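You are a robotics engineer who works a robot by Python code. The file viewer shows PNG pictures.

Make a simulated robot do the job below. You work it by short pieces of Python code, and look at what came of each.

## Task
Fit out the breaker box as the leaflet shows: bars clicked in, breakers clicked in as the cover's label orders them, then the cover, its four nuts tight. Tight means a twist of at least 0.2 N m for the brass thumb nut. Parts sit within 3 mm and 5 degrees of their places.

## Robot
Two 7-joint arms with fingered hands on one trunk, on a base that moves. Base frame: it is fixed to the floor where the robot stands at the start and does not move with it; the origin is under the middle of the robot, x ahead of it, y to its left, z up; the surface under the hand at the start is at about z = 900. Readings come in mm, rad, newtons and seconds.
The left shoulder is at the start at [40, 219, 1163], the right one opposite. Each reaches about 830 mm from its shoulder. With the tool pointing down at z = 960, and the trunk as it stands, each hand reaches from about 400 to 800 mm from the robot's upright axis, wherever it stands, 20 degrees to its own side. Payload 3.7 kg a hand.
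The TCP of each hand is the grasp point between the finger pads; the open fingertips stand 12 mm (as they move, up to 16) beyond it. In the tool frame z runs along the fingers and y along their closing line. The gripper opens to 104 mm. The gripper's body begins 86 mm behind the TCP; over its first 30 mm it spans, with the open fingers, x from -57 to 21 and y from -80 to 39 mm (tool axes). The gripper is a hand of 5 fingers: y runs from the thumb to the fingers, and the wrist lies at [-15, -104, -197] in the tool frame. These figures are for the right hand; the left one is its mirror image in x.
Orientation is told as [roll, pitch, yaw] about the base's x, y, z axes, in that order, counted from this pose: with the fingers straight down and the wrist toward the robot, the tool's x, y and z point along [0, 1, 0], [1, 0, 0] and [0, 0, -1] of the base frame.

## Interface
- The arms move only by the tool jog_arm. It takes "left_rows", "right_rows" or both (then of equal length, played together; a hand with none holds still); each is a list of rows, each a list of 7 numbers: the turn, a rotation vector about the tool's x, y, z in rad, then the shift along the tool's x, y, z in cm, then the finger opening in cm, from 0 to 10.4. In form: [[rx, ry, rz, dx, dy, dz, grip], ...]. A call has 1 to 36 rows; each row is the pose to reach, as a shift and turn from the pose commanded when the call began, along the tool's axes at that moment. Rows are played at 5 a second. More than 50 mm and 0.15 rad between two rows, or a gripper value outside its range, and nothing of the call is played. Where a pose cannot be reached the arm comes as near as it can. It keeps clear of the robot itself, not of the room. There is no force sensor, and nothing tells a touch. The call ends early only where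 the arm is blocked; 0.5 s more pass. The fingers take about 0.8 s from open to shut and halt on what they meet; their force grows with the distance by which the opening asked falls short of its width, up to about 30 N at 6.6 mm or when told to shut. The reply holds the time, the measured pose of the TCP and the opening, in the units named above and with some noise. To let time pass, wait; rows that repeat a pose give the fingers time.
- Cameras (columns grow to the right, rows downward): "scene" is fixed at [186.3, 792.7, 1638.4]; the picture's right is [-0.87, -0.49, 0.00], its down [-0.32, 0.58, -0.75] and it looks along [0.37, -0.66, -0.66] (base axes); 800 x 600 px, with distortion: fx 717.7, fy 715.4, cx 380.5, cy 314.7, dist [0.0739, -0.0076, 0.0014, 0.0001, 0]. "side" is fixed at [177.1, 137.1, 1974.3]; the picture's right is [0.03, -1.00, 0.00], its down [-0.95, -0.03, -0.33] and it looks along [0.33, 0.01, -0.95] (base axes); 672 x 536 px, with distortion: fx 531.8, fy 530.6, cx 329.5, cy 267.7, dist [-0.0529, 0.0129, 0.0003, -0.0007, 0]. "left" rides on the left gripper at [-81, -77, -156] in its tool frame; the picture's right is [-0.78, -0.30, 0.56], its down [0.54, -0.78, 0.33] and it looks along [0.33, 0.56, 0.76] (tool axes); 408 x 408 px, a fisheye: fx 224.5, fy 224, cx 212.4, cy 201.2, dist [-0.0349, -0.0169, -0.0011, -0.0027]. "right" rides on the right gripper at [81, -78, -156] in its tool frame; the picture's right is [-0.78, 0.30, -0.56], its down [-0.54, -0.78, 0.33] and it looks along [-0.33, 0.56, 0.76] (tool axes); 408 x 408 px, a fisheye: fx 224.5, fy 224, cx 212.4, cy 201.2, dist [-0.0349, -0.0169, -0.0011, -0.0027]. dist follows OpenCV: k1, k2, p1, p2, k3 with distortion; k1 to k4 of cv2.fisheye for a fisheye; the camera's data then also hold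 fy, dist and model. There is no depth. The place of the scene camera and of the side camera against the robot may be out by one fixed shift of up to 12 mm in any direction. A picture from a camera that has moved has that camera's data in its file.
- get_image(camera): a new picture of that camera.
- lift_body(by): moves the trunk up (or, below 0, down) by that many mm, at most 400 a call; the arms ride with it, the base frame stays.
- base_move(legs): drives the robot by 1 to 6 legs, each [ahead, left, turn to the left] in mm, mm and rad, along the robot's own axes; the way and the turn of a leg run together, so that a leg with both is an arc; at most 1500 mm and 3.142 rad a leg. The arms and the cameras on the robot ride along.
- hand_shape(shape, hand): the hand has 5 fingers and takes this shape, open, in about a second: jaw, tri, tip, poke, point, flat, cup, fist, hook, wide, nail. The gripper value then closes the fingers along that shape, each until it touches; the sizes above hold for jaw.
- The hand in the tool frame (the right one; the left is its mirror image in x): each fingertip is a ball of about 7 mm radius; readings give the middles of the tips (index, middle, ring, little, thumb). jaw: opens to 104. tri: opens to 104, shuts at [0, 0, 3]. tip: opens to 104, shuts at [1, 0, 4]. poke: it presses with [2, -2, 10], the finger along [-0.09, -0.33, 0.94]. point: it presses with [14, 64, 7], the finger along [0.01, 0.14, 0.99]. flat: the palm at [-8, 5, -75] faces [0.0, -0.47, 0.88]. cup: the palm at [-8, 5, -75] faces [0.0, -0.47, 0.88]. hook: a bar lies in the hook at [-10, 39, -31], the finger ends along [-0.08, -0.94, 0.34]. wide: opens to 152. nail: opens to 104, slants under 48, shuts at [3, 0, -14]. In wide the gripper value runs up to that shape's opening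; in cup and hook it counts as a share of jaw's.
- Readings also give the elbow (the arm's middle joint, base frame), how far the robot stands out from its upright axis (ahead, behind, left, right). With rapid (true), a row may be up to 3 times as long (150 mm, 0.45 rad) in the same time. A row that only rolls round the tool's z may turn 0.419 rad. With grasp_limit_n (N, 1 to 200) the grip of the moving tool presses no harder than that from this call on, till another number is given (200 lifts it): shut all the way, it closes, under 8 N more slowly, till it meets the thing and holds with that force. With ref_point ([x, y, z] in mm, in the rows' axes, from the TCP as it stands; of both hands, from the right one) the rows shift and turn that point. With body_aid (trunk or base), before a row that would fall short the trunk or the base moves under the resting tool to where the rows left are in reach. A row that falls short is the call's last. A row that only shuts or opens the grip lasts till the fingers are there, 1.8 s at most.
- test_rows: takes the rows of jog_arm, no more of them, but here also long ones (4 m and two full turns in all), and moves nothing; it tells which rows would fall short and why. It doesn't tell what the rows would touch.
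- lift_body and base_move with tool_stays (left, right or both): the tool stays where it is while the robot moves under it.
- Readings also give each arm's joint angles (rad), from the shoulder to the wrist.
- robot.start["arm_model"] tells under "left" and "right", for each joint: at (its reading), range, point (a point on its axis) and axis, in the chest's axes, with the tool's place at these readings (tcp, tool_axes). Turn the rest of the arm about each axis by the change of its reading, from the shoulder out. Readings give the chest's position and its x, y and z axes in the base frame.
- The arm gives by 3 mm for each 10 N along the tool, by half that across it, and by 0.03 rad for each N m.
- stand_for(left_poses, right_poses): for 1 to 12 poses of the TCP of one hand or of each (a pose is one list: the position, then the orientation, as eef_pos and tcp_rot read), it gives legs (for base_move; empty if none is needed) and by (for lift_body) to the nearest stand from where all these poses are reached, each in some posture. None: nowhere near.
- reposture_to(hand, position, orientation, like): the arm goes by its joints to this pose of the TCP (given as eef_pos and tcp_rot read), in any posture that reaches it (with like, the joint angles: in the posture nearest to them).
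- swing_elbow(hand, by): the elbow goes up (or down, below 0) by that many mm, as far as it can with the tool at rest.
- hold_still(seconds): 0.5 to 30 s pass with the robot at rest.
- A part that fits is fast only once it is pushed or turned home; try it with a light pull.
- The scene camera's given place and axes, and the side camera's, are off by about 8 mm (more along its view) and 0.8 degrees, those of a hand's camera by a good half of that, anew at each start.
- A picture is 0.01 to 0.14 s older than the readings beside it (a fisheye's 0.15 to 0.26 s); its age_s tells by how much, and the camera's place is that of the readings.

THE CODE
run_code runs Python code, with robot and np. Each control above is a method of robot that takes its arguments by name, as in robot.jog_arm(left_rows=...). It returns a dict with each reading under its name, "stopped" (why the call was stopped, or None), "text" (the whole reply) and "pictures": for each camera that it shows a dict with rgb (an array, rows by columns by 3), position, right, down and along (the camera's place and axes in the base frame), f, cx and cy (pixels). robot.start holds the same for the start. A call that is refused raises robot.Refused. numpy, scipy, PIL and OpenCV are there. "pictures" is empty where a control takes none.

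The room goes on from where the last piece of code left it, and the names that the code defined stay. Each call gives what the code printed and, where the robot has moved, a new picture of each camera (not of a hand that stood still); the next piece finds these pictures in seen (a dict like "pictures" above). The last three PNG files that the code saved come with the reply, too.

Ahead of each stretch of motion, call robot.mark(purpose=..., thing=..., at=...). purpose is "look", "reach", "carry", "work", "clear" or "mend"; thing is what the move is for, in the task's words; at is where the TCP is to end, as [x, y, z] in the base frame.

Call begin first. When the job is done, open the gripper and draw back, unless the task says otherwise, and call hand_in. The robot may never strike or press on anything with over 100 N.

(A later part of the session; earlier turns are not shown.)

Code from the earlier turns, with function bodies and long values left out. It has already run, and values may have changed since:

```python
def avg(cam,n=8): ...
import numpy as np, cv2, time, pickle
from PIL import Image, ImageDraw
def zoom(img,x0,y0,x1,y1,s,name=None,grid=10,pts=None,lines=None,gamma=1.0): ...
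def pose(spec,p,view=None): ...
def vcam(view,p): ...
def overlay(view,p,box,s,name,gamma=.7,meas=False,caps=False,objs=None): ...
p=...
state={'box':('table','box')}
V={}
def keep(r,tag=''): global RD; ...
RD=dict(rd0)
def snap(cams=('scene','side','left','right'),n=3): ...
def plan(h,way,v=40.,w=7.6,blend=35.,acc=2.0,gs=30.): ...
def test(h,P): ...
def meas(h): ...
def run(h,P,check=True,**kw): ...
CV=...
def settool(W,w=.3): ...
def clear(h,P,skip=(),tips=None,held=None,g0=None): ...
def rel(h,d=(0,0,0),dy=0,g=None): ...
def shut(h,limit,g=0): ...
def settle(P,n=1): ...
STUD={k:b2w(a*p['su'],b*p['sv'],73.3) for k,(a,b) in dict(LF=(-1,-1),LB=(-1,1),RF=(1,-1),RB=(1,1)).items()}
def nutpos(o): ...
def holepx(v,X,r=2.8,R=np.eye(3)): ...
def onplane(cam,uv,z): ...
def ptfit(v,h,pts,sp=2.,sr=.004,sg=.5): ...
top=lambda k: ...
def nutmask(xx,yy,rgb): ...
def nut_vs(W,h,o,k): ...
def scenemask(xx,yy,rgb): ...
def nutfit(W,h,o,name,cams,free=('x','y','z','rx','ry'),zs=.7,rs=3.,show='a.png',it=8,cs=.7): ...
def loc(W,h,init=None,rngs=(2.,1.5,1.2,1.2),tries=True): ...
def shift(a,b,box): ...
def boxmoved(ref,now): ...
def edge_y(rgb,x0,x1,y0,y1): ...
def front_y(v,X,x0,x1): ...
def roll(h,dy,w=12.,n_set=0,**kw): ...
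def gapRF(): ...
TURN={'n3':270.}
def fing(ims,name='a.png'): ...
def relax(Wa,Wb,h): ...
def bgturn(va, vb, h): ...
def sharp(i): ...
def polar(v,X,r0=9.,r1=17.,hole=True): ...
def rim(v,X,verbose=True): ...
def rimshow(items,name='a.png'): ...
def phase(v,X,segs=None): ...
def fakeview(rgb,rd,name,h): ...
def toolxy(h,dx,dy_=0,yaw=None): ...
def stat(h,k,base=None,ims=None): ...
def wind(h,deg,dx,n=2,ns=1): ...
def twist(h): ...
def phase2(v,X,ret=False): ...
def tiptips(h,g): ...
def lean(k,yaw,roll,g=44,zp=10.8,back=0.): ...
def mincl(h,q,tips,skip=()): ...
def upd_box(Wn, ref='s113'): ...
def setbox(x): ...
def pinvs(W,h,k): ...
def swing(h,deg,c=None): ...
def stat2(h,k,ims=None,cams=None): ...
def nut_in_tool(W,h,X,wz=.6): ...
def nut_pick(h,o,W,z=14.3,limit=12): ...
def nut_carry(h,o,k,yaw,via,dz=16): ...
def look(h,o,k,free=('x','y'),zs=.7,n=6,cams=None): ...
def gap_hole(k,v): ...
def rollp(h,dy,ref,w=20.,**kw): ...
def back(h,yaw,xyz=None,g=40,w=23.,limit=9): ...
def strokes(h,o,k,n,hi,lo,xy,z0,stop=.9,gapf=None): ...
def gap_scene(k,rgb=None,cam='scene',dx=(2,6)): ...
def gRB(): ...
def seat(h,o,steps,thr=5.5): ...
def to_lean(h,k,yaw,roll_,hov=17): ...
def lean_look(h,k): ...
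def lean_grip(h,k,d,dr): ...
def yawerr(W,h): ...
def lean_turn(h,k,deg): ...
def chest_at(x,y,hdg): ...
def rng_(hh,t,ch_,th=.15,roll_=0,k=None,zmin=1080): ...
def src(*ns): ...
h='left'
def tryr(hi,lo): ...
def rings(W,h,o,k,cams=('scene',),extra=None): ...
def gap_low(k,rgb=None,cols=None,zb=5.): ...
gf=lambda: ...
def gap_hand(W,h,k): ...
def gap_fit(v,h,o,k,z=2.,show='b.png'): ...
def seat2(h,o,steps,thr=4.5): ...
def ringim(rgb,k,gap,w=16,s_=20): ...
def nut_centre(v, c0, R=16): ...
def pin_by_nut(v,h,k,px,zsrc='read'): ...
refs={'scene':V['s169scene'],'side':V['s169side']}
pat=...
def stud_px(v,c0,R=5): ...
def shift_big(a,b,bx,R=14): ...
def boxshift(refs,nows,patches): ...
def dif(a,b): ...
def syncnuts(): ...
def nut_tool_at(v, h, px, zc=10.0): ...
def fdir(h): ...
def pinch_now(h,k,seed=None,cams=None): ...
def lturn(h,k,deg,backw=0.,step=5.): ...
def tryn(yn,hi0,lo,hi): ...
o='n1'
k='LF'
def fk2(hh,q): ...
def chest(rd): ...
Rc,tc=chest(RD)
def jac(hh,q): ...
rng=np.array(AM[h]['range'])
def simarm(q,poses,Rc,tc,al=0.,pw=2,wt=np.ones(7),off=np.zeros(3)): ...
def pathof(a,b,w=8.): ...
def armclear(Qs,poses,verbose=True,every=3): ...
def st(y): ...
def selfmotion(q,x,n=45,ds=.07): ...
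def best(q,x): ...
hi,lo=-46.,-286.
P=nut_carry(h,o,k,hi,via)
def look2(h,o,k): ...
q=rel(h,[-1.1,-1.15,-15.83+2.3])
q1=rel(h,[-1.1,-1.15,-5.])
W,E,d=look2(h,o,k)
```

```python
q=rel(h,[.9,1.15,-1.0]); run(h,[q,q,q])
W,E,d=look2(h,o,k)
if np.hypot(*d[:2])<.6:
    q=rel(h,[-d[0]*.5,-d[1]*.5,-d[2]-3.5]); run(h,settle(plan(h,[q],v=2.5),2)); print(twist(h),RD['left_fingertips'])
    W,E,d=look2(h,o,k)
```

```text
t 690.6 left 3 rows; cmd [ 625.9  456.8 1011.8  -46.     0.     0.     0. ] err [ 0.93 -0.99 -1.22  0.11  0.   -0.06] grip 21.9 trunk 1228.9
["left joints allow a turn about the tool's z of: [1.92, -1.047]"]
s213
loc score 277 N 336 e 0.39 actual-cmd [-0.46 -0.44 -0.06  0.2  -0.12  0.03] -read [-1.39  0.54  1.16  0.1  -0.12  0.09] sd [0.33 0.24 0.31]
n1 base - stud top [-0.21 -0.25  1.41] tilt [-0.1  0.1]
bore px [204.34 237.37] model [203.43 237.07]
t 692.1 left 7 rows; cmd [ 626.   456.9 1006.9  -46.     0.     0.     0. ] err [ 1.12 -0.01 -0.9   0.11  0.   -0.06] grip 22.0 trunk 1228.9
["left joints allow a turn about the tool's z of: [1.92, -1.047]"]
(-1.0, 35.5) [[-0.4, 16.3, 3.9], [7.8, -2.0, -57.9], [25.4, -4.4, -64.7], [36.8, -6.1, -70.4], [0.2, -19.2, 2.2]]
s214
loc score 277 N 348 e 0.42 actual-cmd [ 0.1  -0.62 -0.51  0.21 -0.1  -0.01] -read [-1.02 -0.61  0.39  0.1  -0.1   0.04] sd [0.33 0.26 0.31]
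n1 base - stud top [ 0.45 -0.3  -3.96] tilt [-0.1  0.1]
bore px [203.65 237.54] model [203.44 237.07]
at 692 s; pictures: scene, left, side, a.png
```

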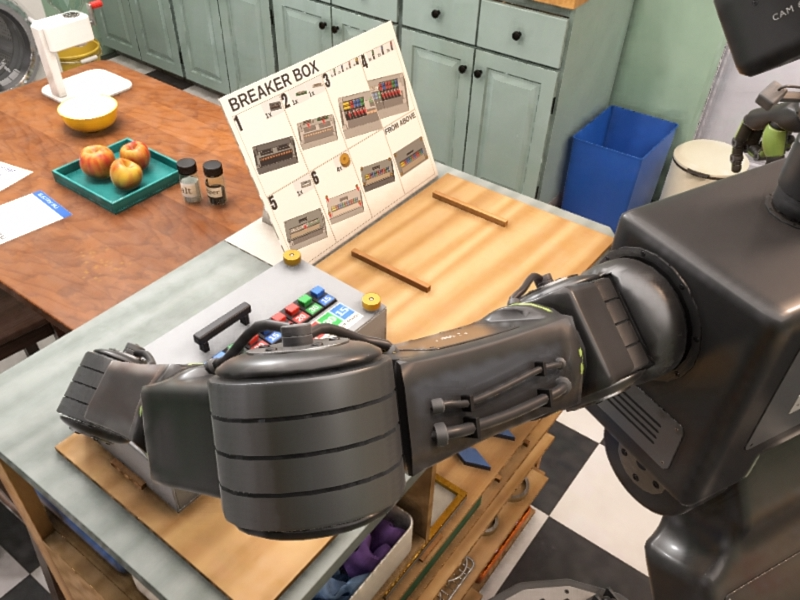

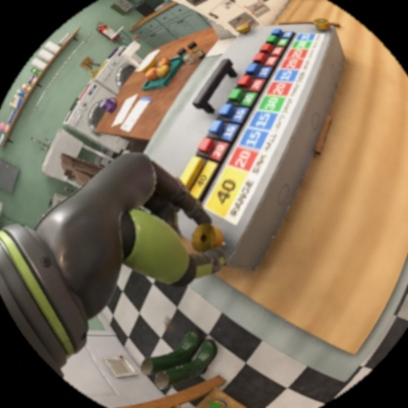

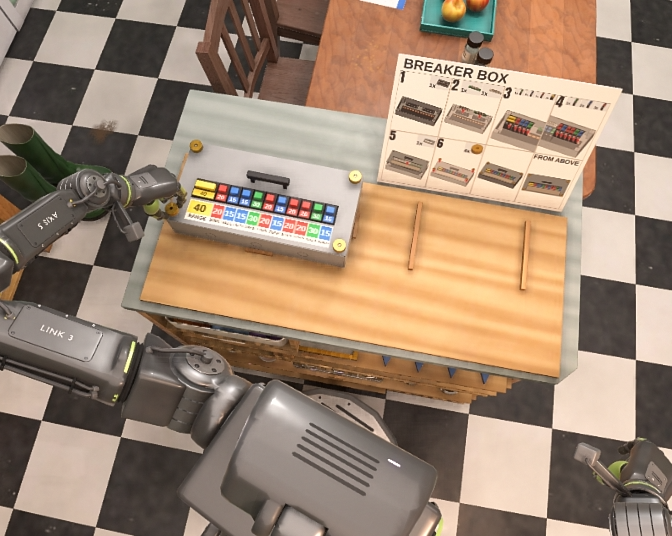

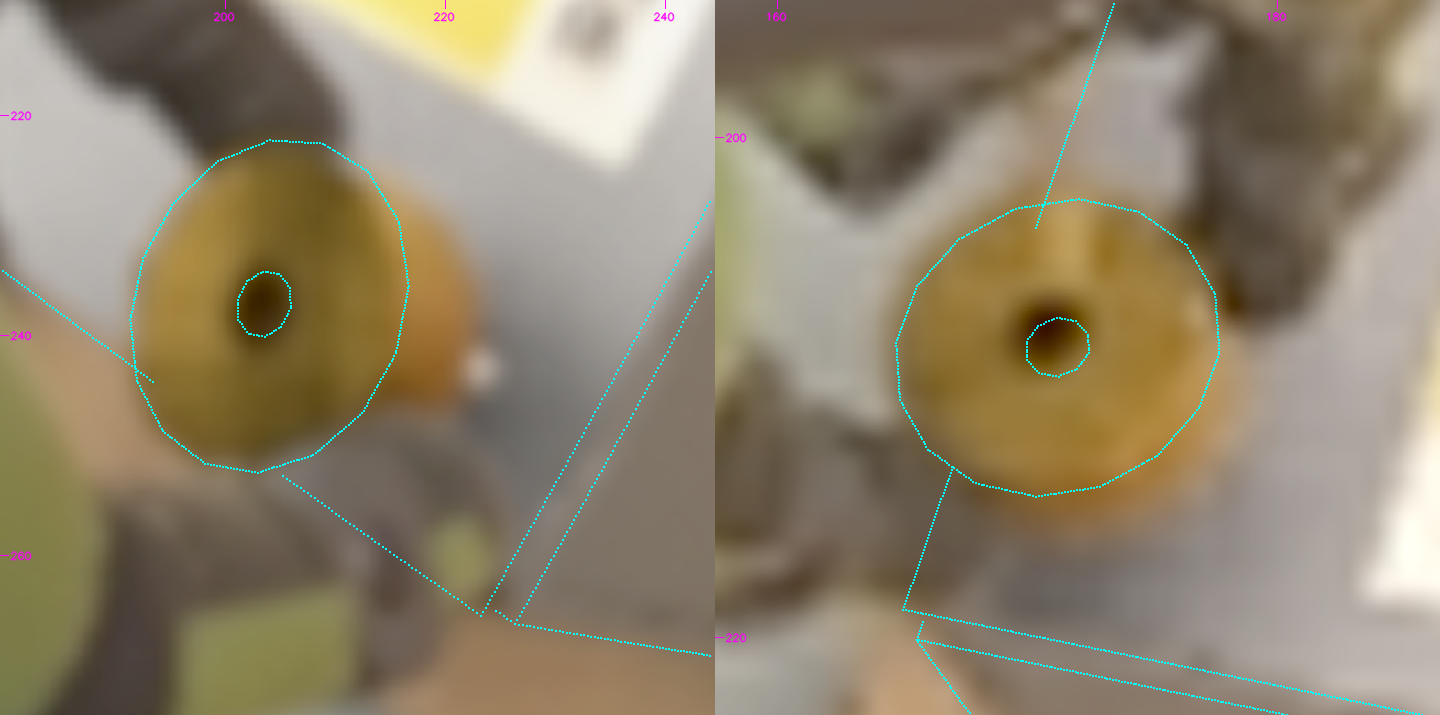

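```python
q=rel(h,[0,.2,-8.1]); run(h,settle(plan(h,[q],v=3),2)); print(twist(h),RD['left_fingertips'])
W,E,d=look2(h,o,k)
path=pathof(st(hi),st(lo),18); armclear(simarm(RD['left_joint angles'],path,Rc,tc,.2,8),path,every=2)
clear(h,np.array([np.r_[st(y)[:6],40] for y in range(-46,-290,-15)]),tips=tiptips(h,40),g0=40,skip=('n1',))
```

```text
t 694.0 left 7 rows; cmd [626.  457.1 998.8 -46.    0.    0.    0. ] err [ 1.02 -1.21 -0.2   0.11 -0.11 -0.06] grip 20.2 trunk 1228.3
["left joints allow a turn about the tool's z of: [2.094, -3.84]"]
(-1.7, 34.3) [[-0.4, 16.3, 3.9], [7.8, -2.0, -57.9], [24.9, -3.7, -65.2], [36.8, -6.1, -70.4], [0.6, -18.0, 3.0]]
s215
loc score 267 N 345 e 0.46 actual-cmd [ 0.27 -0.94  0.32  0.07 -0.07 -0.18] -read [-0.75  0.27  0.52 -0.04  0.05 -0.12] sd [0.23 0.24 0.3 ]
n1 base - stud top [  0.58  -0.46 -11.24] tilt [0.1 0.2]
bore px [203.22 237.23] model [203.49 237.06]
yaw    -63 roll    0 elbow [ 335.  611. 1323.] clear  181 box    margin 0.53 j2 short 0 q6 0.76
yaw    -97 roll    0 elbow [ 378.  605. 1280.] clear  181 box    margin 0.72 j2 short 0 q6 1.26
yaw   -132 roll    0 elbow [ 424.  584. 1240.] clear  175 box    margin 0.31 j6 short 0 q6 1.70
yaw   -166 roll    0 elbow [ 454.  561. 1213.] clear  158 box    margin 0.03 j6 short 9 q6 1.98
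yaw   -200 roll    0 elbow [ 465.  551. 1209.] clear  153 box    margin 0.03 j6 short 41 q6 1.98
yaw   -235 roll    0 elbow [ 457.  559. 1218.] clear  153 cover  margin 0.03 j6 short 36 q6 1.98
yaw   -269 roll    0 elbow [ 430.  580. 1231.] clear  165 B2     margin 0.03 j6 short 0 q6 1.98
yaw   -286 roll    0 elbow [ 409.  593. 1241.] clear  171 cover  margin 0.17 j6 short 0 q6 1.83
clear(17 rows): idx3-cover 3.7@0, thumb3-cover 3.9@8
at 694 s; pictures: scene, left, side, a.png
```

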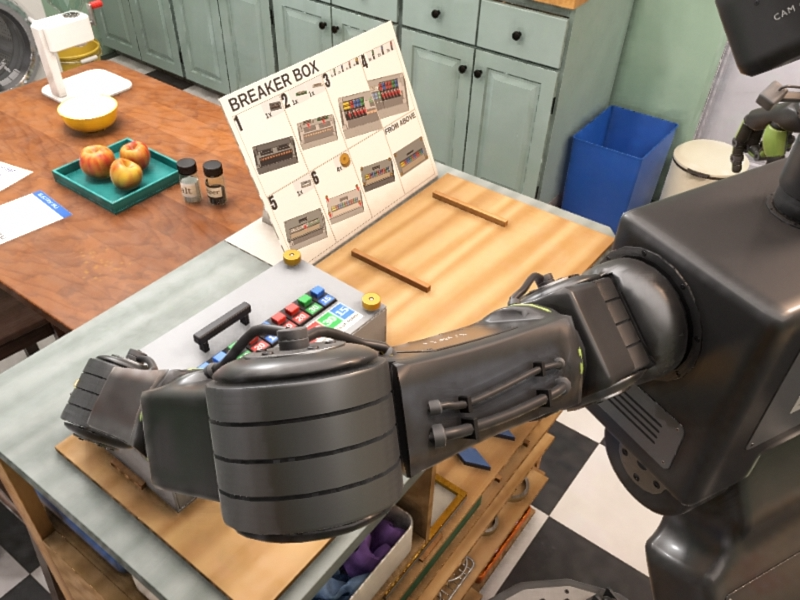

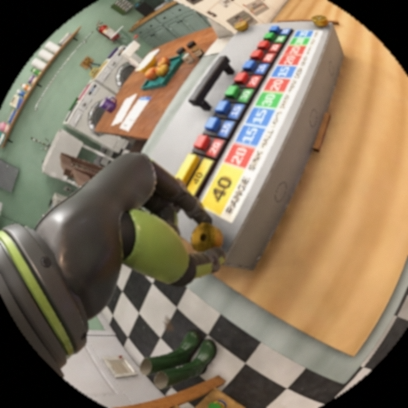

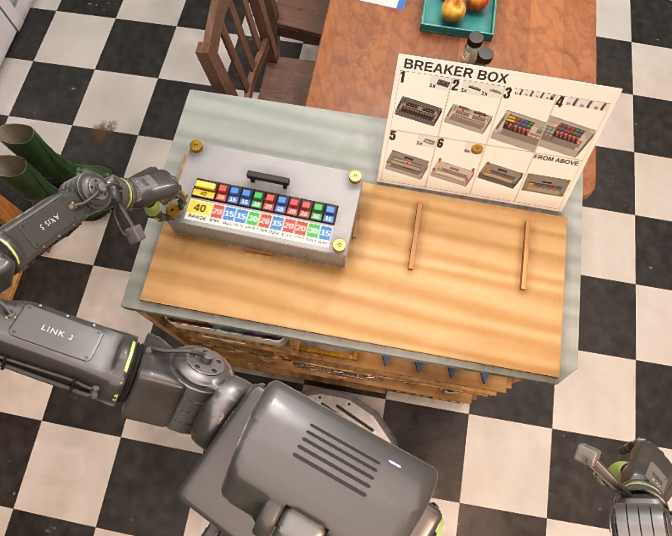

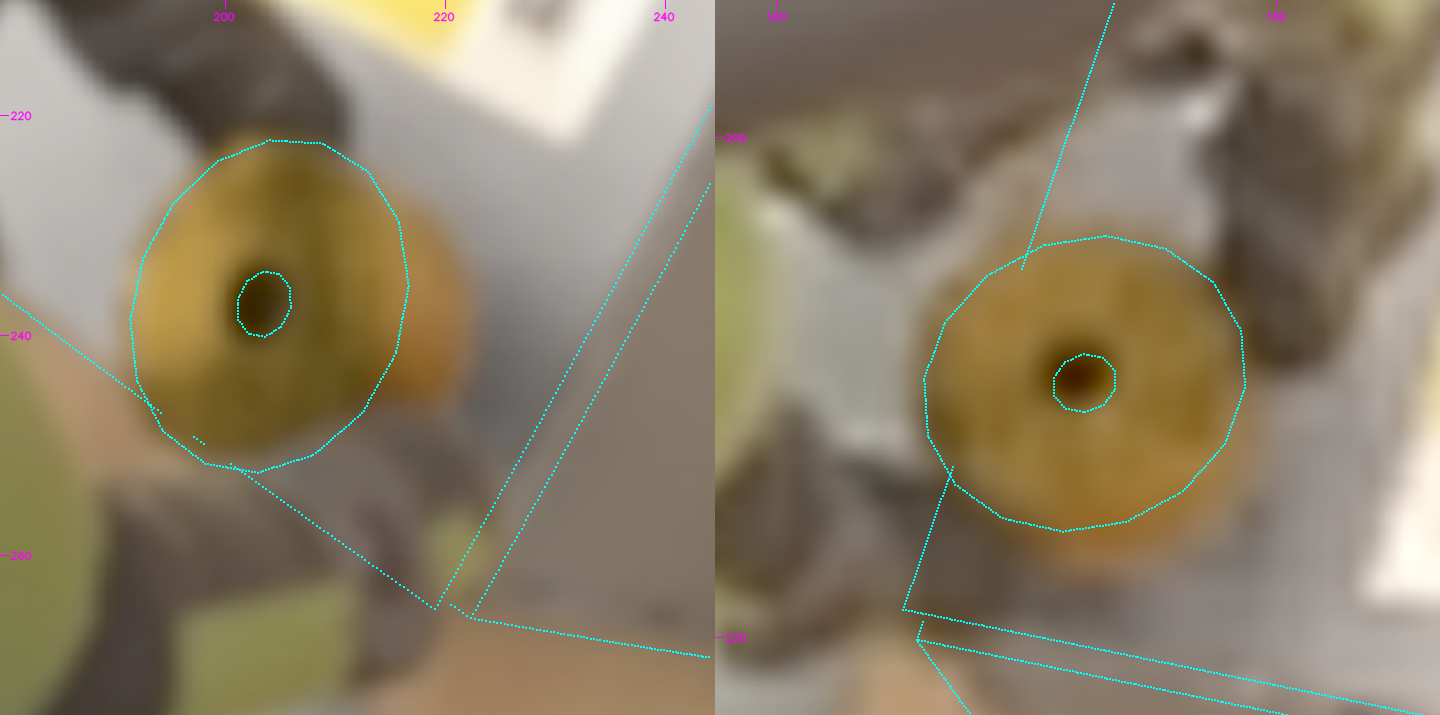

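```python
robot.mark(purpose='work',thing='brass thumb nut',at=[627.,459.,997.])
rollp(h,-150,(2.2,-1.0),w=15.); TURN[o]=150.; print(RD['left_joint angles'],RD['left_elbow'],RD["left joints allow a turn about the tool's z of"])
e=(meas(h)-CV[h]); 
if np.linalg.norm(e[:2])<3.5 and abs(twist(h)[0])<6 and twist(h)[1]>31:
    rollp(h,-90,(2.2,-1.0),w=15.); TURN[o]=240.; print(RD['left_joint angles'],RD['left_elbow'],RD["left joints allow a turn about the tool's z of"])
W,E,d=look2(h,o,k)
```

```text
t 697.8 cmd [ 626.5  461.7  998.8 -196.     0.     0.     0. ] err [ 2.69  0.05 -0.3   0.21 -0.17  0.23] (0.3, 34.6) [[-1.3, 16.2, 3.8], [-1.5, -18.4, 1.5]]
[2.009, 1.436, -2.19, 1.438, -1.304, 2.018, 0.302] [467.8, 552.6, 1245.0] [0.873, -2.793]
Traceback (most recent call last):
  File "code340", line 5, in <module>
    rollp(h,-90,(2.2,-1.0),w=15.); TURN[o]=240.; print(RD['left_joint angles'],RD['left_elbow'],RD["left joints allow a turn about the tool's z of"])
    ~~~~~^^^^^^^^^^^^^^^^^^^^^^^^
  File "code245", line 4, in rollp
    t=test(h,P); assert 'every row' in t,t
                        ^^^^^^^^^^^^^^^^
AssertionError: left hand would fall short: row 6 (row 6: joint 3, 6 at its end (1 is at the shoulder); short by 2.0 mm and 0.192 rad; another posture of the arm reaches the last pose; with body_aid the robot looks for a place from which the rows are in reach)
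at 698 s; pictures: scene, left, side
```

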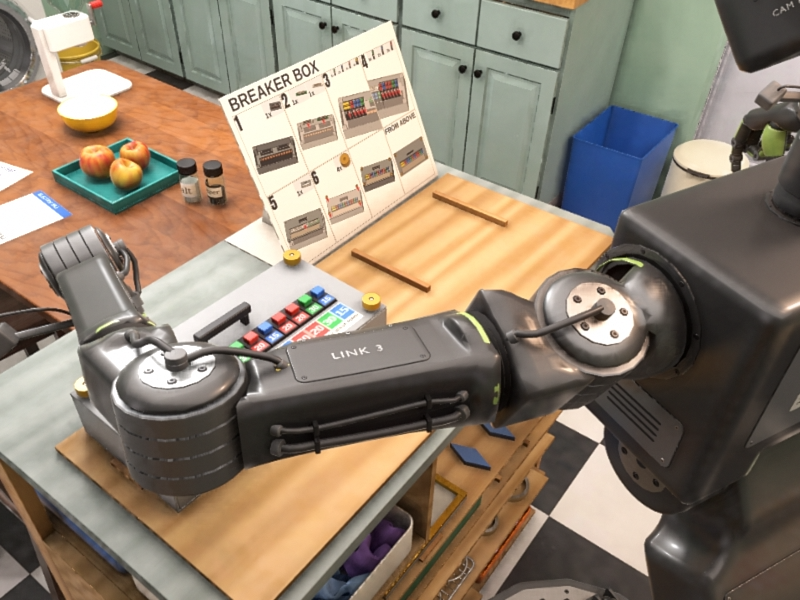

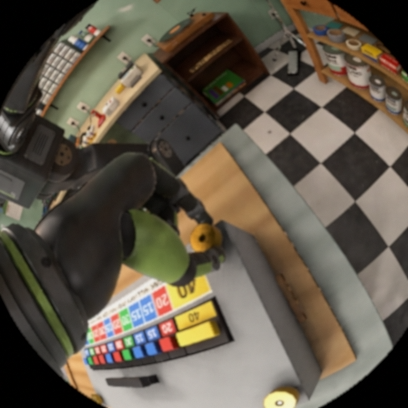

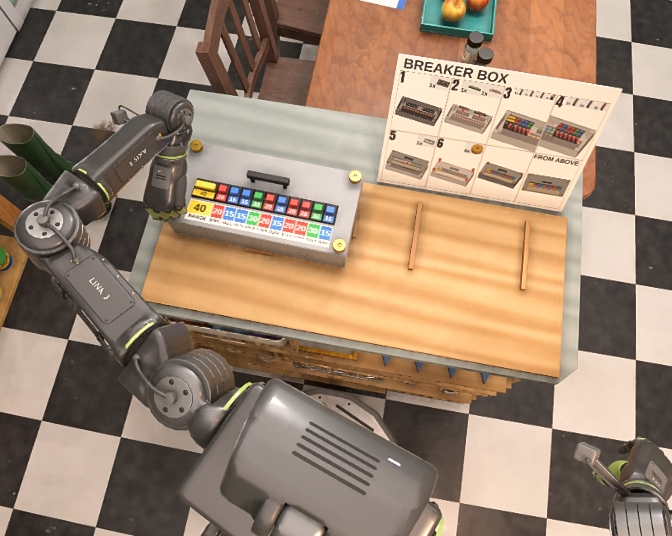

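```python
W,E,d=look2(h,o,k)
c=CV[h].copy()
def rollrows(y0_,y1_,w=21.,g=0):
    n=int(np.ceil(abs(y1_-y0_)/w)); return [np.r_[c[:3],y,0,0,g] for y in np.linspace(y0_,y1_,n+1)[1:]]
for lo_ in(-226,-241,-256):
    print(lo_,test(h,np.array(rollrows(-196,lo_,15)+rollrows(lo_,-46)+rollrows(-46,lo_)))[:200])
for hi_ in(-31,-16,14,44): 
    try: print(hi_,test(h,np.array(rollrows(-196,hi_)+rollrows(hi_,-196)))[:200])
    except Exception as ex: print(hi_,ex)
```

```text
s216
loc score 108 N 157 e 0.59 actual-cmd [ 1.05  0.38 -0.12  0.37 -0.19  0.21] -read [-1.64  0.33  0.18  0.16 -0.02 -0.02] sd [0.26 0.17 0.31]
n1 base - stud top [  0.74   1.   -11.66] tilt [0.2 0.2]
bore px [202.42 237.78] model [203.38 237.08]
-226 every row is in reach
-241 every row is in reach
-256 left hand would fall short: row 4, 24 (row 4: joint 3, 6 at its end (1 is at the shoulder); short by 2.0 mm and 0.07 rad; another posture of the arm reaches the last pose; with body_aid the robot look
-31 every row is in reach
-16 every row is in reach
14 left hand would fall short: row 9, 10, 11, 12 (row 9: joint 1, 2, 7 at its end (1 is at the shoulder); short by 2.0 mm and 0.157 rad; another posture of the arm reaches the last pose; with body_aid th
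44 left hand would fall short: row 10, 11, 12, 13, 14, 15 (row 10: joint 1, 2, 7 at its end (1 is at the shoulder); short by 1.0 mm and 0.349 rad; another posture of the arm reaches the last pose; with b
at 698 s; pictures: scene, side, a.png
```

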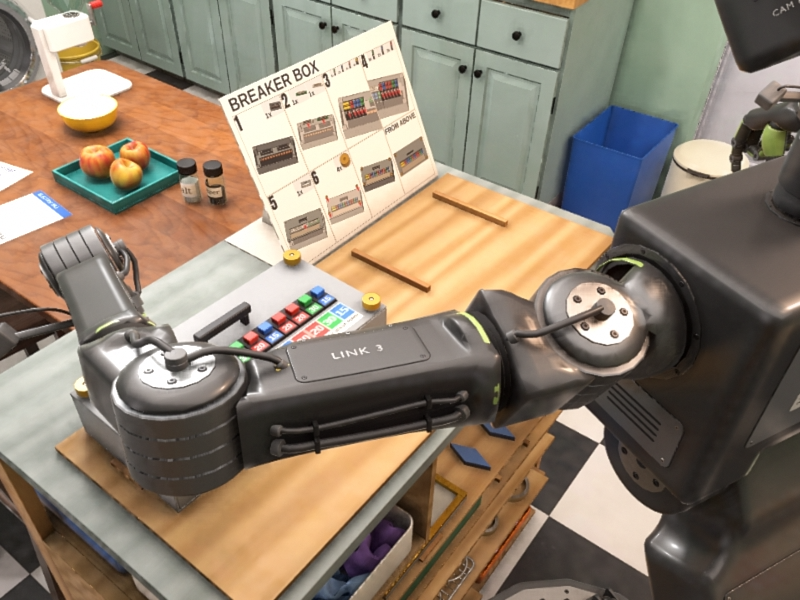

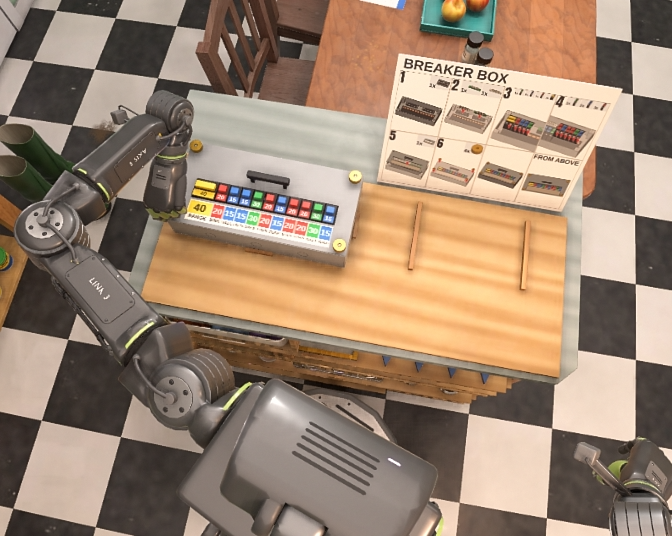

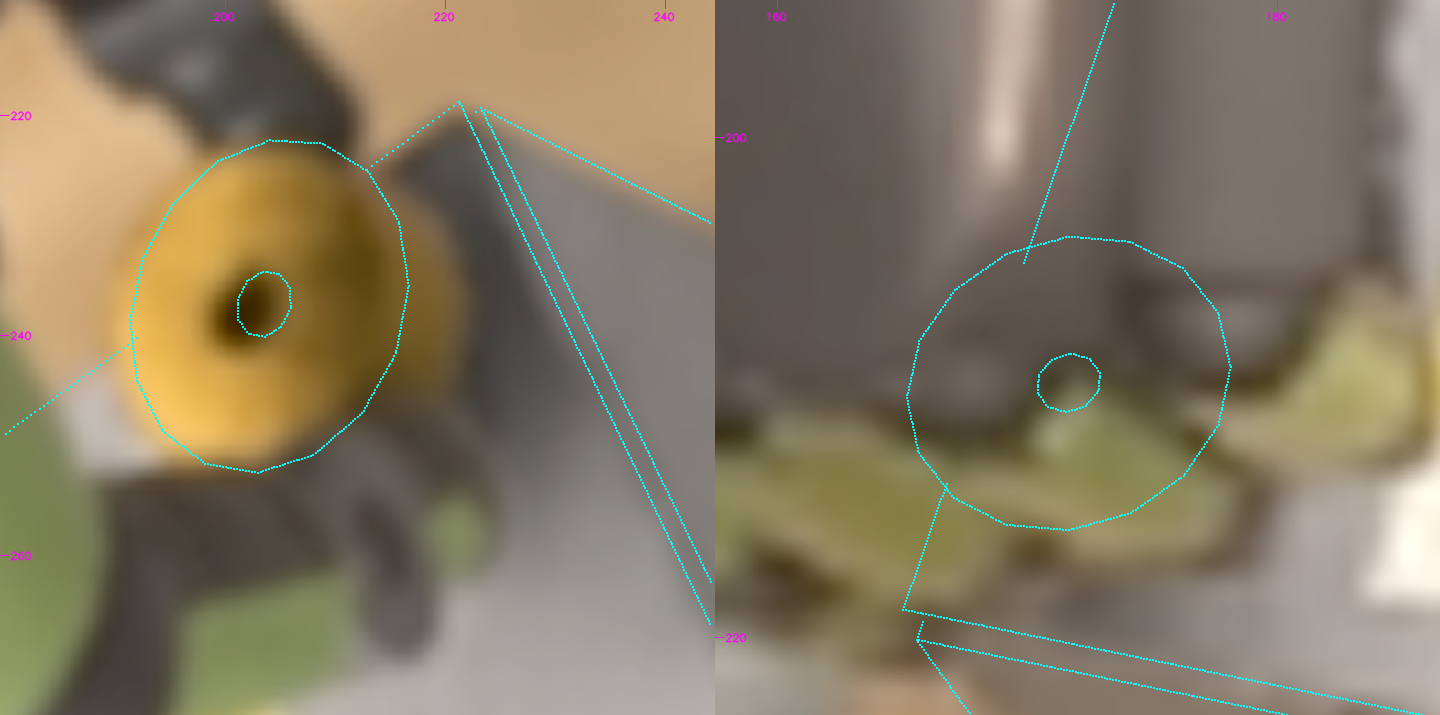

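```python
qa=np.array([0.625,2.19,-1.18,1.913,-.569,.52,2.169])
for y0_ in(-46,-61,-76):
    sm=selfmotion(simarm(qa,pathof(st(-46),st(y0_)),Rc,tc,0.)[-1,:7],st(y0_),n=40)
    for zt in(1370,1390,1410,1430):
        cand=[(abs(e[2]-zt),a,e) for a,e in sm if np.minimum(a-rng[:,0],rng[:,1]-a).min()>.05]; _,a,e=min(cand,key=lambda x:x[0])
        path=pathof(st(y0_),st(-316),10); Qs=simarm(a,path,Rc,tc,.06,8); m=np.minimum(Qs[:,:7]-rng[:,0],rng[:,1]-Qs[:,:7]).min(1)
        Qb=simarm(Qs[-4,:7],path[::-1][4:]+[st(y0_)],Rc,tc,.06,8)
        print(y0_,e.round(0),a.round(2),'margins',m[2::3].round(2),'elbow z',Qs[2::6,9].round(0),'back z',Qb[-1,9].round(0))
```

```text
-46 [ 336.  590. 1371.] [ 0.53  2.15 -1.21  1.89 -0.39  0.44  1.96] margins [0.57 0.67 0.27 0.03 0.03 0.03 0.03 0.17 0.28] elbow z [1325. 1239. 1204. 1225. 1268.] back z 1286.0
-46 [ 350.  574. 1390.] [ 0.37  2.19 -1.16  1.89 -0.1   0.41  1.72] margins [0.52 0.69 0.3  0.03 0.03 0.03 0.03 0.18 0.28] elbow z [1354. 1251. 1198. 1224. 1275.] back z 1295.0
-46 [ 367.  553. 1410.] [ 0.2   2.23 -1.12  1.89  0.25  0.42  1.42] margins [0.44 0.57 0.48 0.33 0.32 0.38 0.49 0.42 0.28] elbow z [1383. 1316. 1332. 1363. 1405.] back z 1404.0
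-46 [ 395.  517. 1431.] [-0.03  2.31 -1.07  1.89  0.69  0.5   1.06] margins [0.32 0.4  0.42 0.37 0.3  0.24 0.22 0.21 0.22] elbow z [1410. 1365. 1377. 1415. 1439.] back z 1418.0
-61 [ 357.  583. 1371.] [ 0.41  2.12 -1.14  1.77 -0.2   0.64  1.59] margins [0.6  0.53 0.09 0.03 0.03 0.03 0.03 0.3 ] elbow z [1333. 1215. 1204. 1230.] back z 1273.0
-61 [ 372.  564. 1390.] [ 0.23  2.16 -1.09  1.77  0.04  0.63  1.41] margins [0.53 0.61 0.3  0.25 0.26 0.32 0.43 0.36] elbow z [1358. 1281. 1320. 1343.] back z 1385.0
-61 [ 392.  538. 1410.] [ 0.04  2.23 -1.05  1.77  0.32  0.66  1.18] margins [0.44 0.53 0.47 0.41 0.4  0.36 0.35 0.33] elbow z [1383. 1341. 1364. 1398.] back z 1400.0
-61 [ 435.  479. 1431.] [-0.29  2.36 -1.03  1.77  0.79  0.8   0.83] margins [0.27 0.31 0.28 0.22 0.15 0.11 0.09 0.11] elbow z [1406. 1374. 1397. 1438.] back z 1414.0
-76 [ 381.  573. 1368.] [ 0.26  2.08 -1.03  1.65 -0.14  0.85  1.35] margins [0.64 0.37 0.22 0.22 0.25 0.31 0.42 0.28] elbow z [1329. 1283. 1316. 1348.] back z 1365.0
-76 [ 398.  550. 1389.] [ 0.07  2.15 -0.99  1.65  0.08  0.84  1.18] margins [0.54 0.51 0.37 0.37 0.44 0.43 0.41 0.28] elbow z [1356. 1328. 1360. 1392.] back z 1381.0
-76 [ 426.  511. 1410.] [-0.18  2.25 -0.96  1.65  0.4   0.89  0.94] margins [0.39 0.41 0.36 0.29 0.24 0.21 0.21 0.22] elbow z [1384. 1364. 1397. 1431.] back z 1396.0
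-76 [ 459.  463. 1419.] [-0.43  2.36 -0.98  1.65  0.72  1.    0.71] margins [0.26 0.25 0.2  0.13 0.07 0.04 0.04 0.11] elbow z [1395. 1378. 1414. 1452.] back z 1404.0
at 698 s; pictures: none, as the robot has not moved
```

```python
XY=np.array([626.2,459.0]); hi=-46.
c=CV[h].copy(); o1=rel(h,g=40); o2=o1.copy(); o2[:3]=np.r_[XY,996.4]
CV[h]=o2.copy(); q=o2.copy(); q[3]=hi; P=plan(h,[q],w=21.,acc=1.4); CV[h]=c
run(h,np.vstack([o1,o2,P,P[-1]])); print(RD['left_joint angles'],RD['left_elbow'])
n=o+'S'; p[n+'.x'],p[n+'.y']=STUD[k][:2]; p[n+'.z']=p['n4S.z']+3.6; p[n+'.a']=0.; state[o]=('table',n)
by=1412-RD['left_elbow'][2]; print(by)
r=keep(robot.swing_elbow(hand=h,by=float(round(by))),'elbow'); print(r['t'],RD['left_joint angles'],RD['left_elbow'],(meas(h)-CV[h]).round(2),RD["left joints allow a turn about the tool's z of"])
W=snap((h,'side'),n=8); settool(W); E=loc(W,h); px=holepx(W[h],STUD[k]+[0,0,18.7]); print('phase',phase2(W[h],onplane(vcam(W[h],p),px,STUD[k][2]+18.7)))
x,y=np.round(vcam(W['side'],p).proj(STUD[k]+[0,0,22])).astype(int)
Image.fromarray(np.hstack([overlay(W[h],p,(180,210,245,275),11,None),overlay(W['side'],p,(x-14,y-14,x+15,y+15),25,None)[:715]])).save('a.png')
```

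```text
t 701.3 left 12 rows; cmd [626.2 459.  996.4 -46.    0.    0.   40. ] err [ 2.3  -1.1  -1.3   0.05 -0.23  0.06] grip 41.8 trunk 1230.2
["left joints allow a turn about the tool's z of: [3.665, -0.175]"]
[1.969, 2.128, -1.874, 1.906, -1.466, 1.087, 2.658] [288.1, 631.0, 1166.7]
245.29999999999995
704.3 [0.232, 2.229, -1.119, 1.902, 0.183, 0.407, 1.482] [369.3, 557.5, 1409.2] [ 1.3  -1.2   0.6  -0.12 -0.17 -0.11  1.8 ] [3.665, -0.175]
s217
loc score 281 N 354 e 0.43 actual-cmd [ 1.94 -1.47 -1.11 -0.13 -0.06 -0.28] -read [ 0.64 -0.27 -1.71 -0.01  0.11 -0.16] sd [0.23 0.28 0.29]
phase (29.3, 0.07, 2.2)
at 704 s; pictures: scene, left, side, a.png
```

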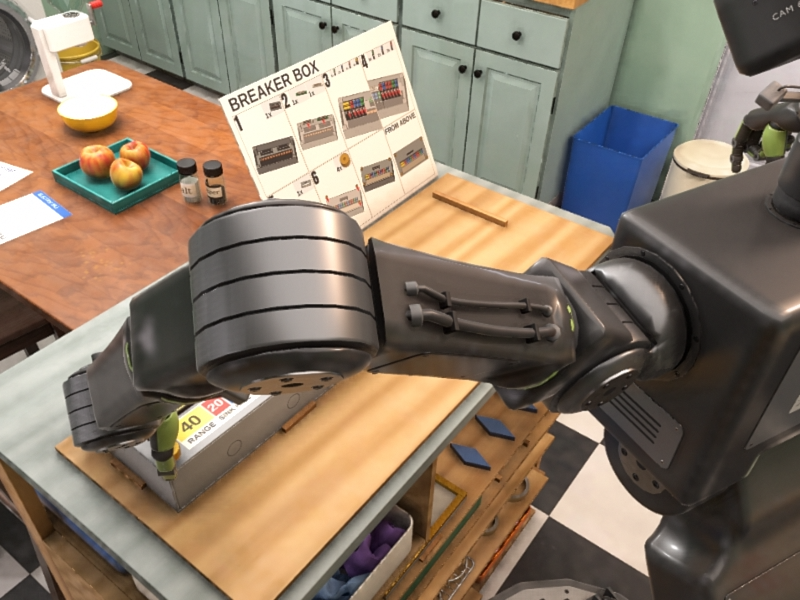

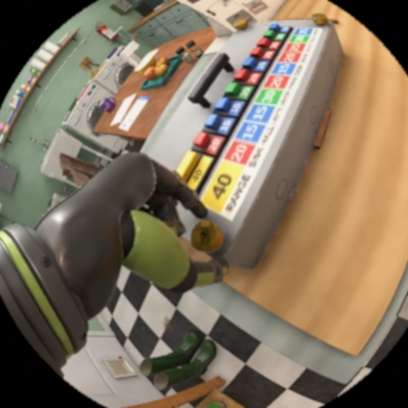

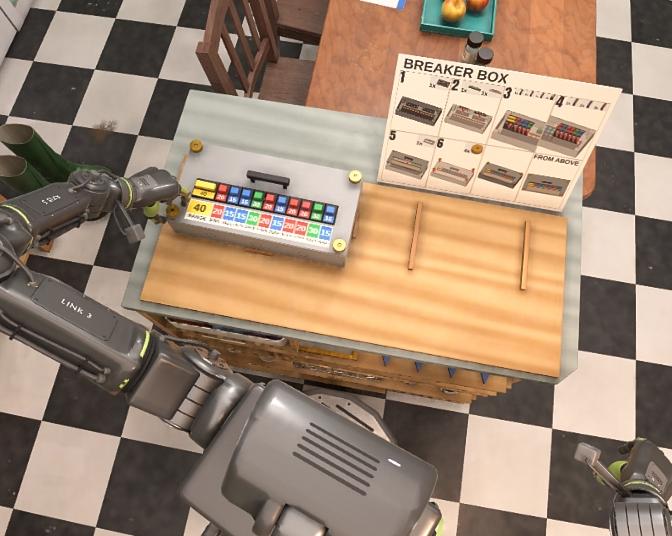

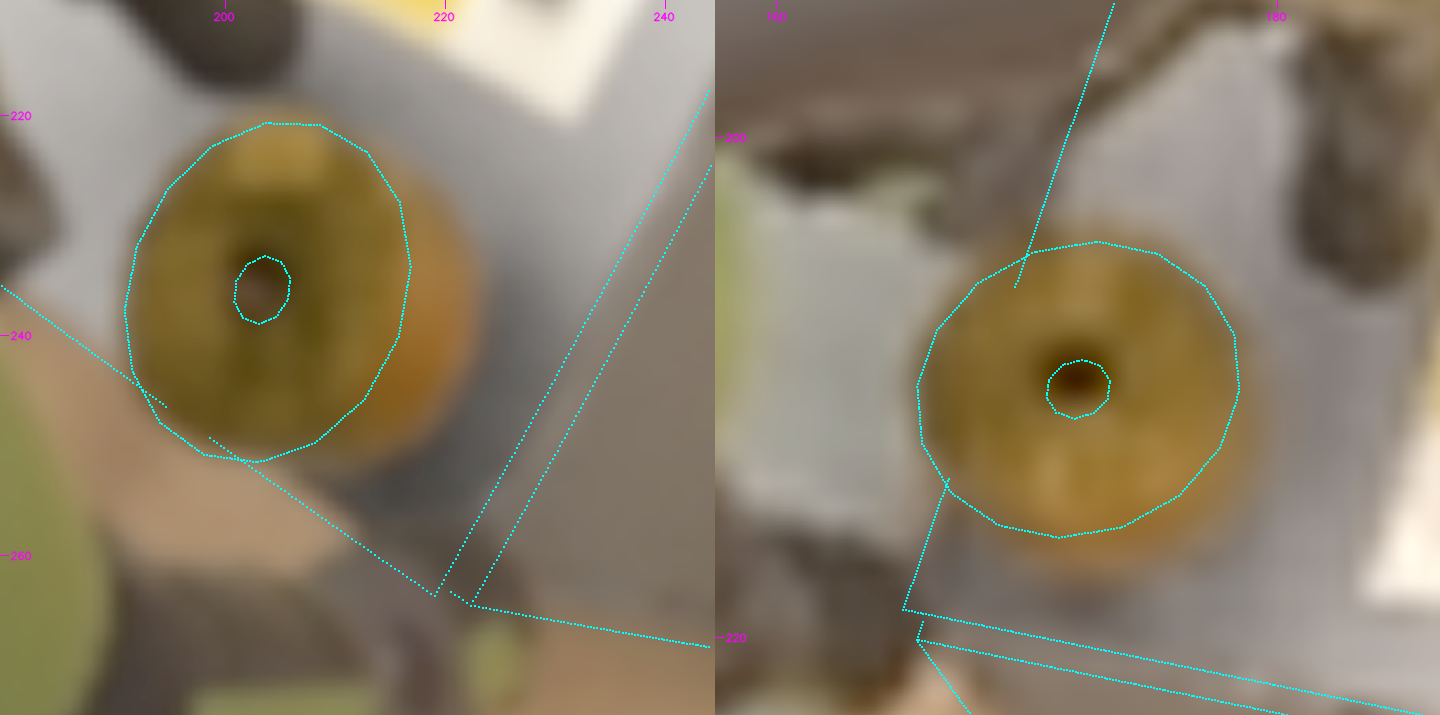

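```python
c=CV[h].copy(); lo=-316.
for lo in(-316.,-286.,-256.):
    t=test(h,np.array(rollrows(-46,lo)+rollrows(lo,-46))); print(lo,t[:200])
    if 'every row' in t: break
assert 'every row' in t
shut(h,9); print(twist(h))
rollp(h,lo-hi,(0,0),w=21.); TURN[o]+=hi-lo; print(RD['left_joint angles'],RD['left_elbow'])
W=snap((h,'side'),n=6); settool(W); E=loc(W,h); print(TURN[o],gap_fit(W[h],h,o,k,3.,'b.png'))
```

```text
-316.0 every row is in reach
t 706.4 left 1 rows; cmd [626.2 459.  996.4 -46.    0.    0.    0. ] err [ 1.1  -0.8   0.5  -0.12 -0.29 -0.17] grip 20.7 trunk 1230.4
["left joints allow a turn about the tool's z of: [6.283, -3.84]"]
[[-1.0, 17.9, 4.2], [9.0, -2.7, -54.2], [24.9, -8.5, -61.2], [35.6, -7.9, -66.7], [-0.4, -18.9, 3.3]]
(-0.9, 36.8)
t 710.3 cmd [ 626.2  459.   996.4 -316.     0.     0.     0. ] err [ 0.9  -0.4  -1.4   0.06  0.23 -0.11] (0.2, 36.0) [[-1.0, 18.3, 4.1], [-1.1, -17.7, 2.5]]
[0.073, 2.185, -0.698, 2.239, -2.129, 0.997, -0.953] [399.1, 543.1, 1402.9]
s218
loc score 196 N 244 e 0.42 actual-cmd [ 0.16 -0.07 -0.22  0.01  0.14 -0.1 ] -read [-0.74  0.33  1.18 -0.05 -0.09  0.01] sd [0.13 0.12 0.36]
pfit it 6 last 0.04 [('left', 539, 5.1)] z=79.72(0.23)
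420.0 6.42
at 710 s; pictures: scene, left, side, b.png
```

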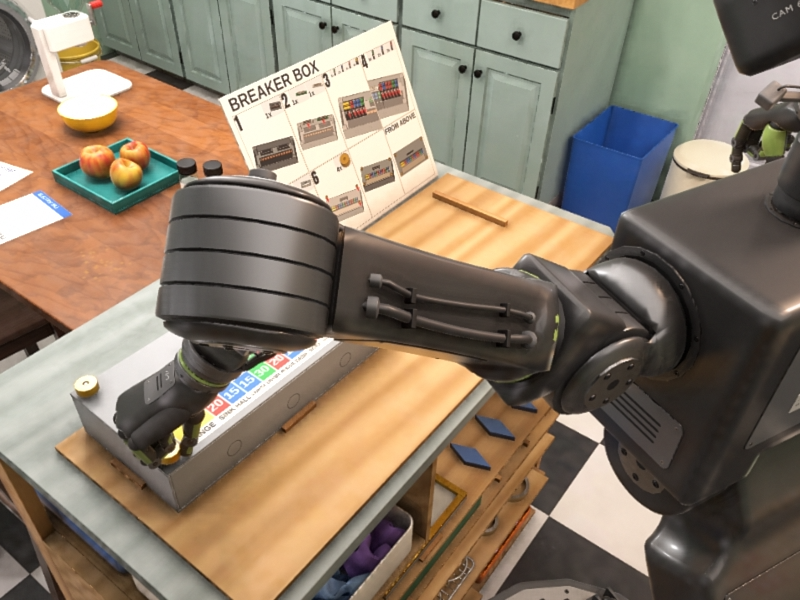

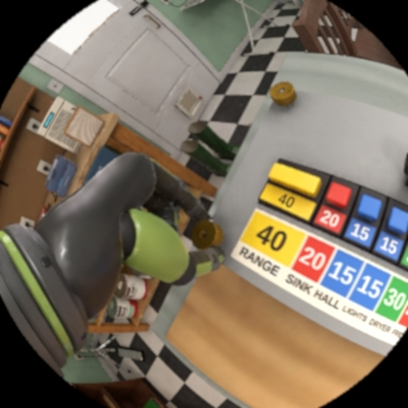

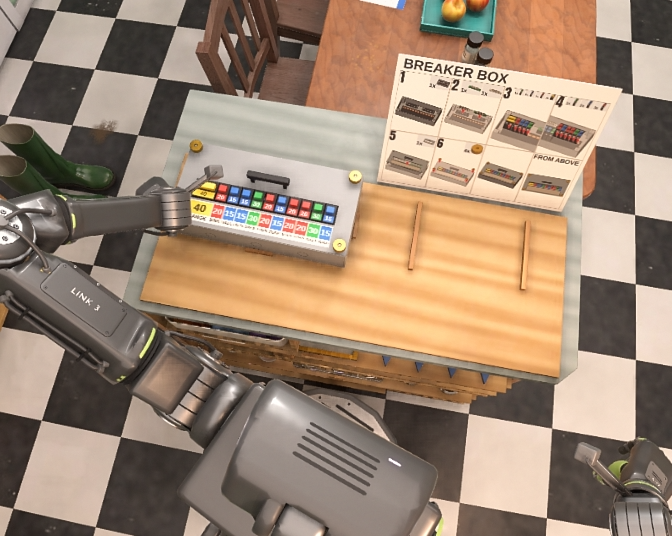

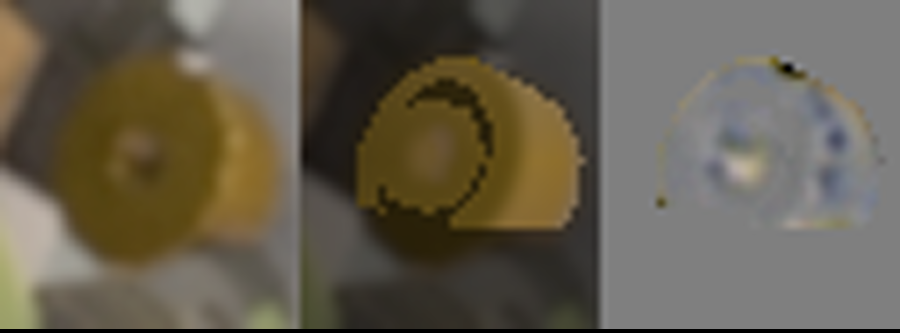

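```python
sc=avg('scene',10)['rgb']; p[o+'S.z']=p['n4S.z']+2.9
Image.fromarray(np.hstack([ringim(sc,k,2.9,w=18,s_=20),overlay(W[h],p,(170,200,250,280),9,None)])).save('a.png')
Image.fromarray(overlay(W[h],p,(150,60,408,400),4,None)).save('b.png')
print(gap_scene(k,dx=(-3,4),rgb=sc),gap_low(k,sc,range(165,177)))
nows={'scene':{'rgb':sc},'side':avg('side',6)}; dxx=boxshift(refs,nows,[pat[5],pat[6],('side',(345,165,365,185),992.),('scene',(215,440,310,490),940.)])
```

```text
(3.46, [3.1, 3.4, 3.5, 3.6, 3.6, 3.5, 3.4]) (3.36, [-0.9, 2.5, 2.8, 0.6, 3.8, 3.4, 3.3, 1.6, 3.9, 4.4, 4.2, 4.5])
side (240, 172, 290, 232) [ 0.89 -0.77] 0.92 [ 1.79 -1.73]
side (290, 195, 350, 252) [0.4  0.89] 0.93 [-1.95 -0.86]
side (345, 165, 365, 185) [1.96 1.93] 0.95 [-4.47 -4.12]
scene (215, 440, 310, 490) [32.44 -6.6 ] -0.26 [-28.35 -26.71]
box shift [-11.98  -5.25] turn 4.685 deg res [-13.66  -4.99  -0.56  -9.55   7.72   2.72   6.5   11.83]
at 710 s; pictures: a.png, b.png
```

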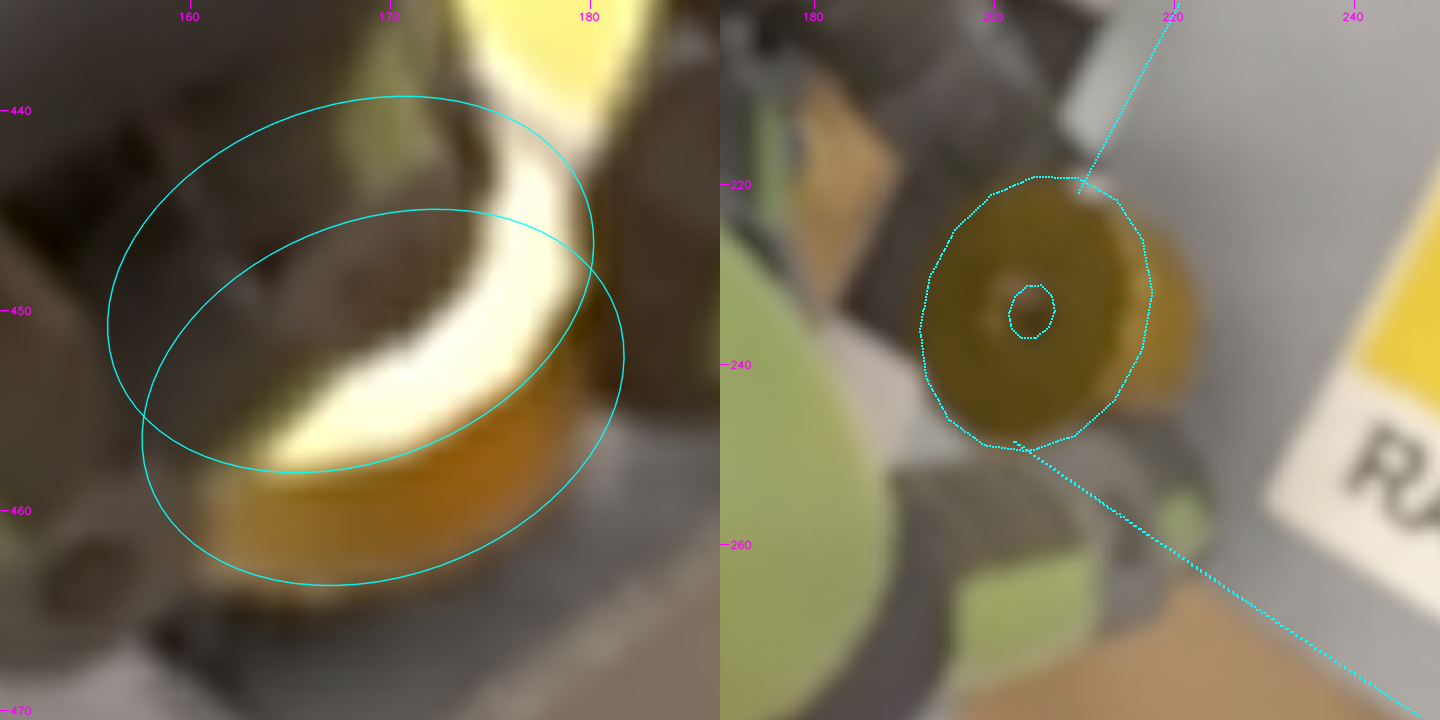

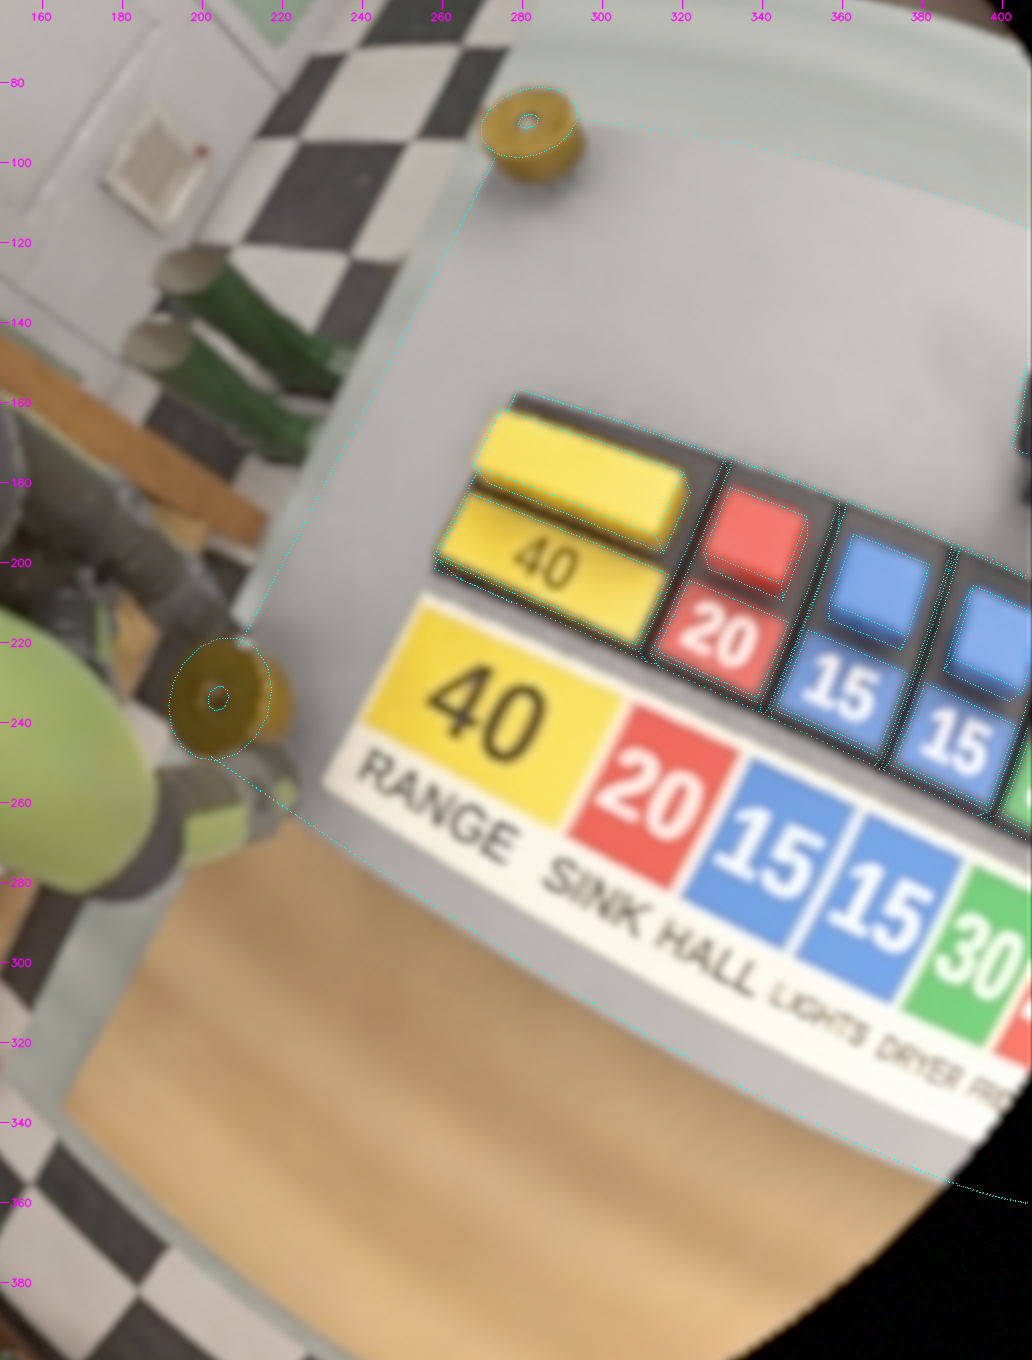

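```python
def stroke3(z0=996.5):
    z=z0-.3*TURN[o]/360
    c=CV[h].copy(); t=test(h,np.array([np.r_[XY,z,y,0,0,40] for y in list(np.linspace(c[3],hi,14)[1:])+list(np.linspace(hi,lo,14)[1:])])); assert 'every row' in t,t
    back(h,hi,xyz=np.r_[XY,z] if abs(c[2]-z)>.35 else None); print('   ',RD['left_joint angles'],RD['left_elbow'])
    assert abs(twist(h)[0])<6 and twist(h)[1]>31
    rollp(h,lo-hi,(0,0),w=21.); TURN[o]+=hi-lo; print('   ',RD['left_joint angles'],RD['left_elbow'],'== turned',TURN[o],'gap',gap_scene(k,dx=(-3,4)))
stroke3()
```

```text
t 716.1 left 17 rows; cmd [626.2 459.  996.4 -46.    0.    0.    0. ] err [ 1.5  -1.3   1.3   0.11 -0.23  0.23] grip 17.5 trunk 1229.9
["left joints allow a turn about the tool's z of: [6.283, -3.84]"]
  tips [[0.1, 16.7, 5.3], [-0.5, -19.1, 2.6]] (1.0, 35.8)
    [0.278, 2.224, -1.133, 1.908, 0.099, 0.398, 1.555] [358.1, 565.4, 1401.8]
t 719.6 cmd [ 626.2  459.   996.4 -316.     0.     0.     0. ] err [ 1.   -0.2   1.   -0.11 -0.06 -0.29] (1.0, 35.8) [[0.1, 16.7, 5.3], [-0.5, -19.1, 2.6]]
    [0.126, 2.157, -0.716, 2.241, -2.133, 1.035, -0.983] [394.9, 556.0, 1395.7] == turned 690.0 gap (2.73, [2.2, 2.6, 2.8, 3.0, 2.8, 2.6, 2.7])
at 720 s; pictures: scene, left, side
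```

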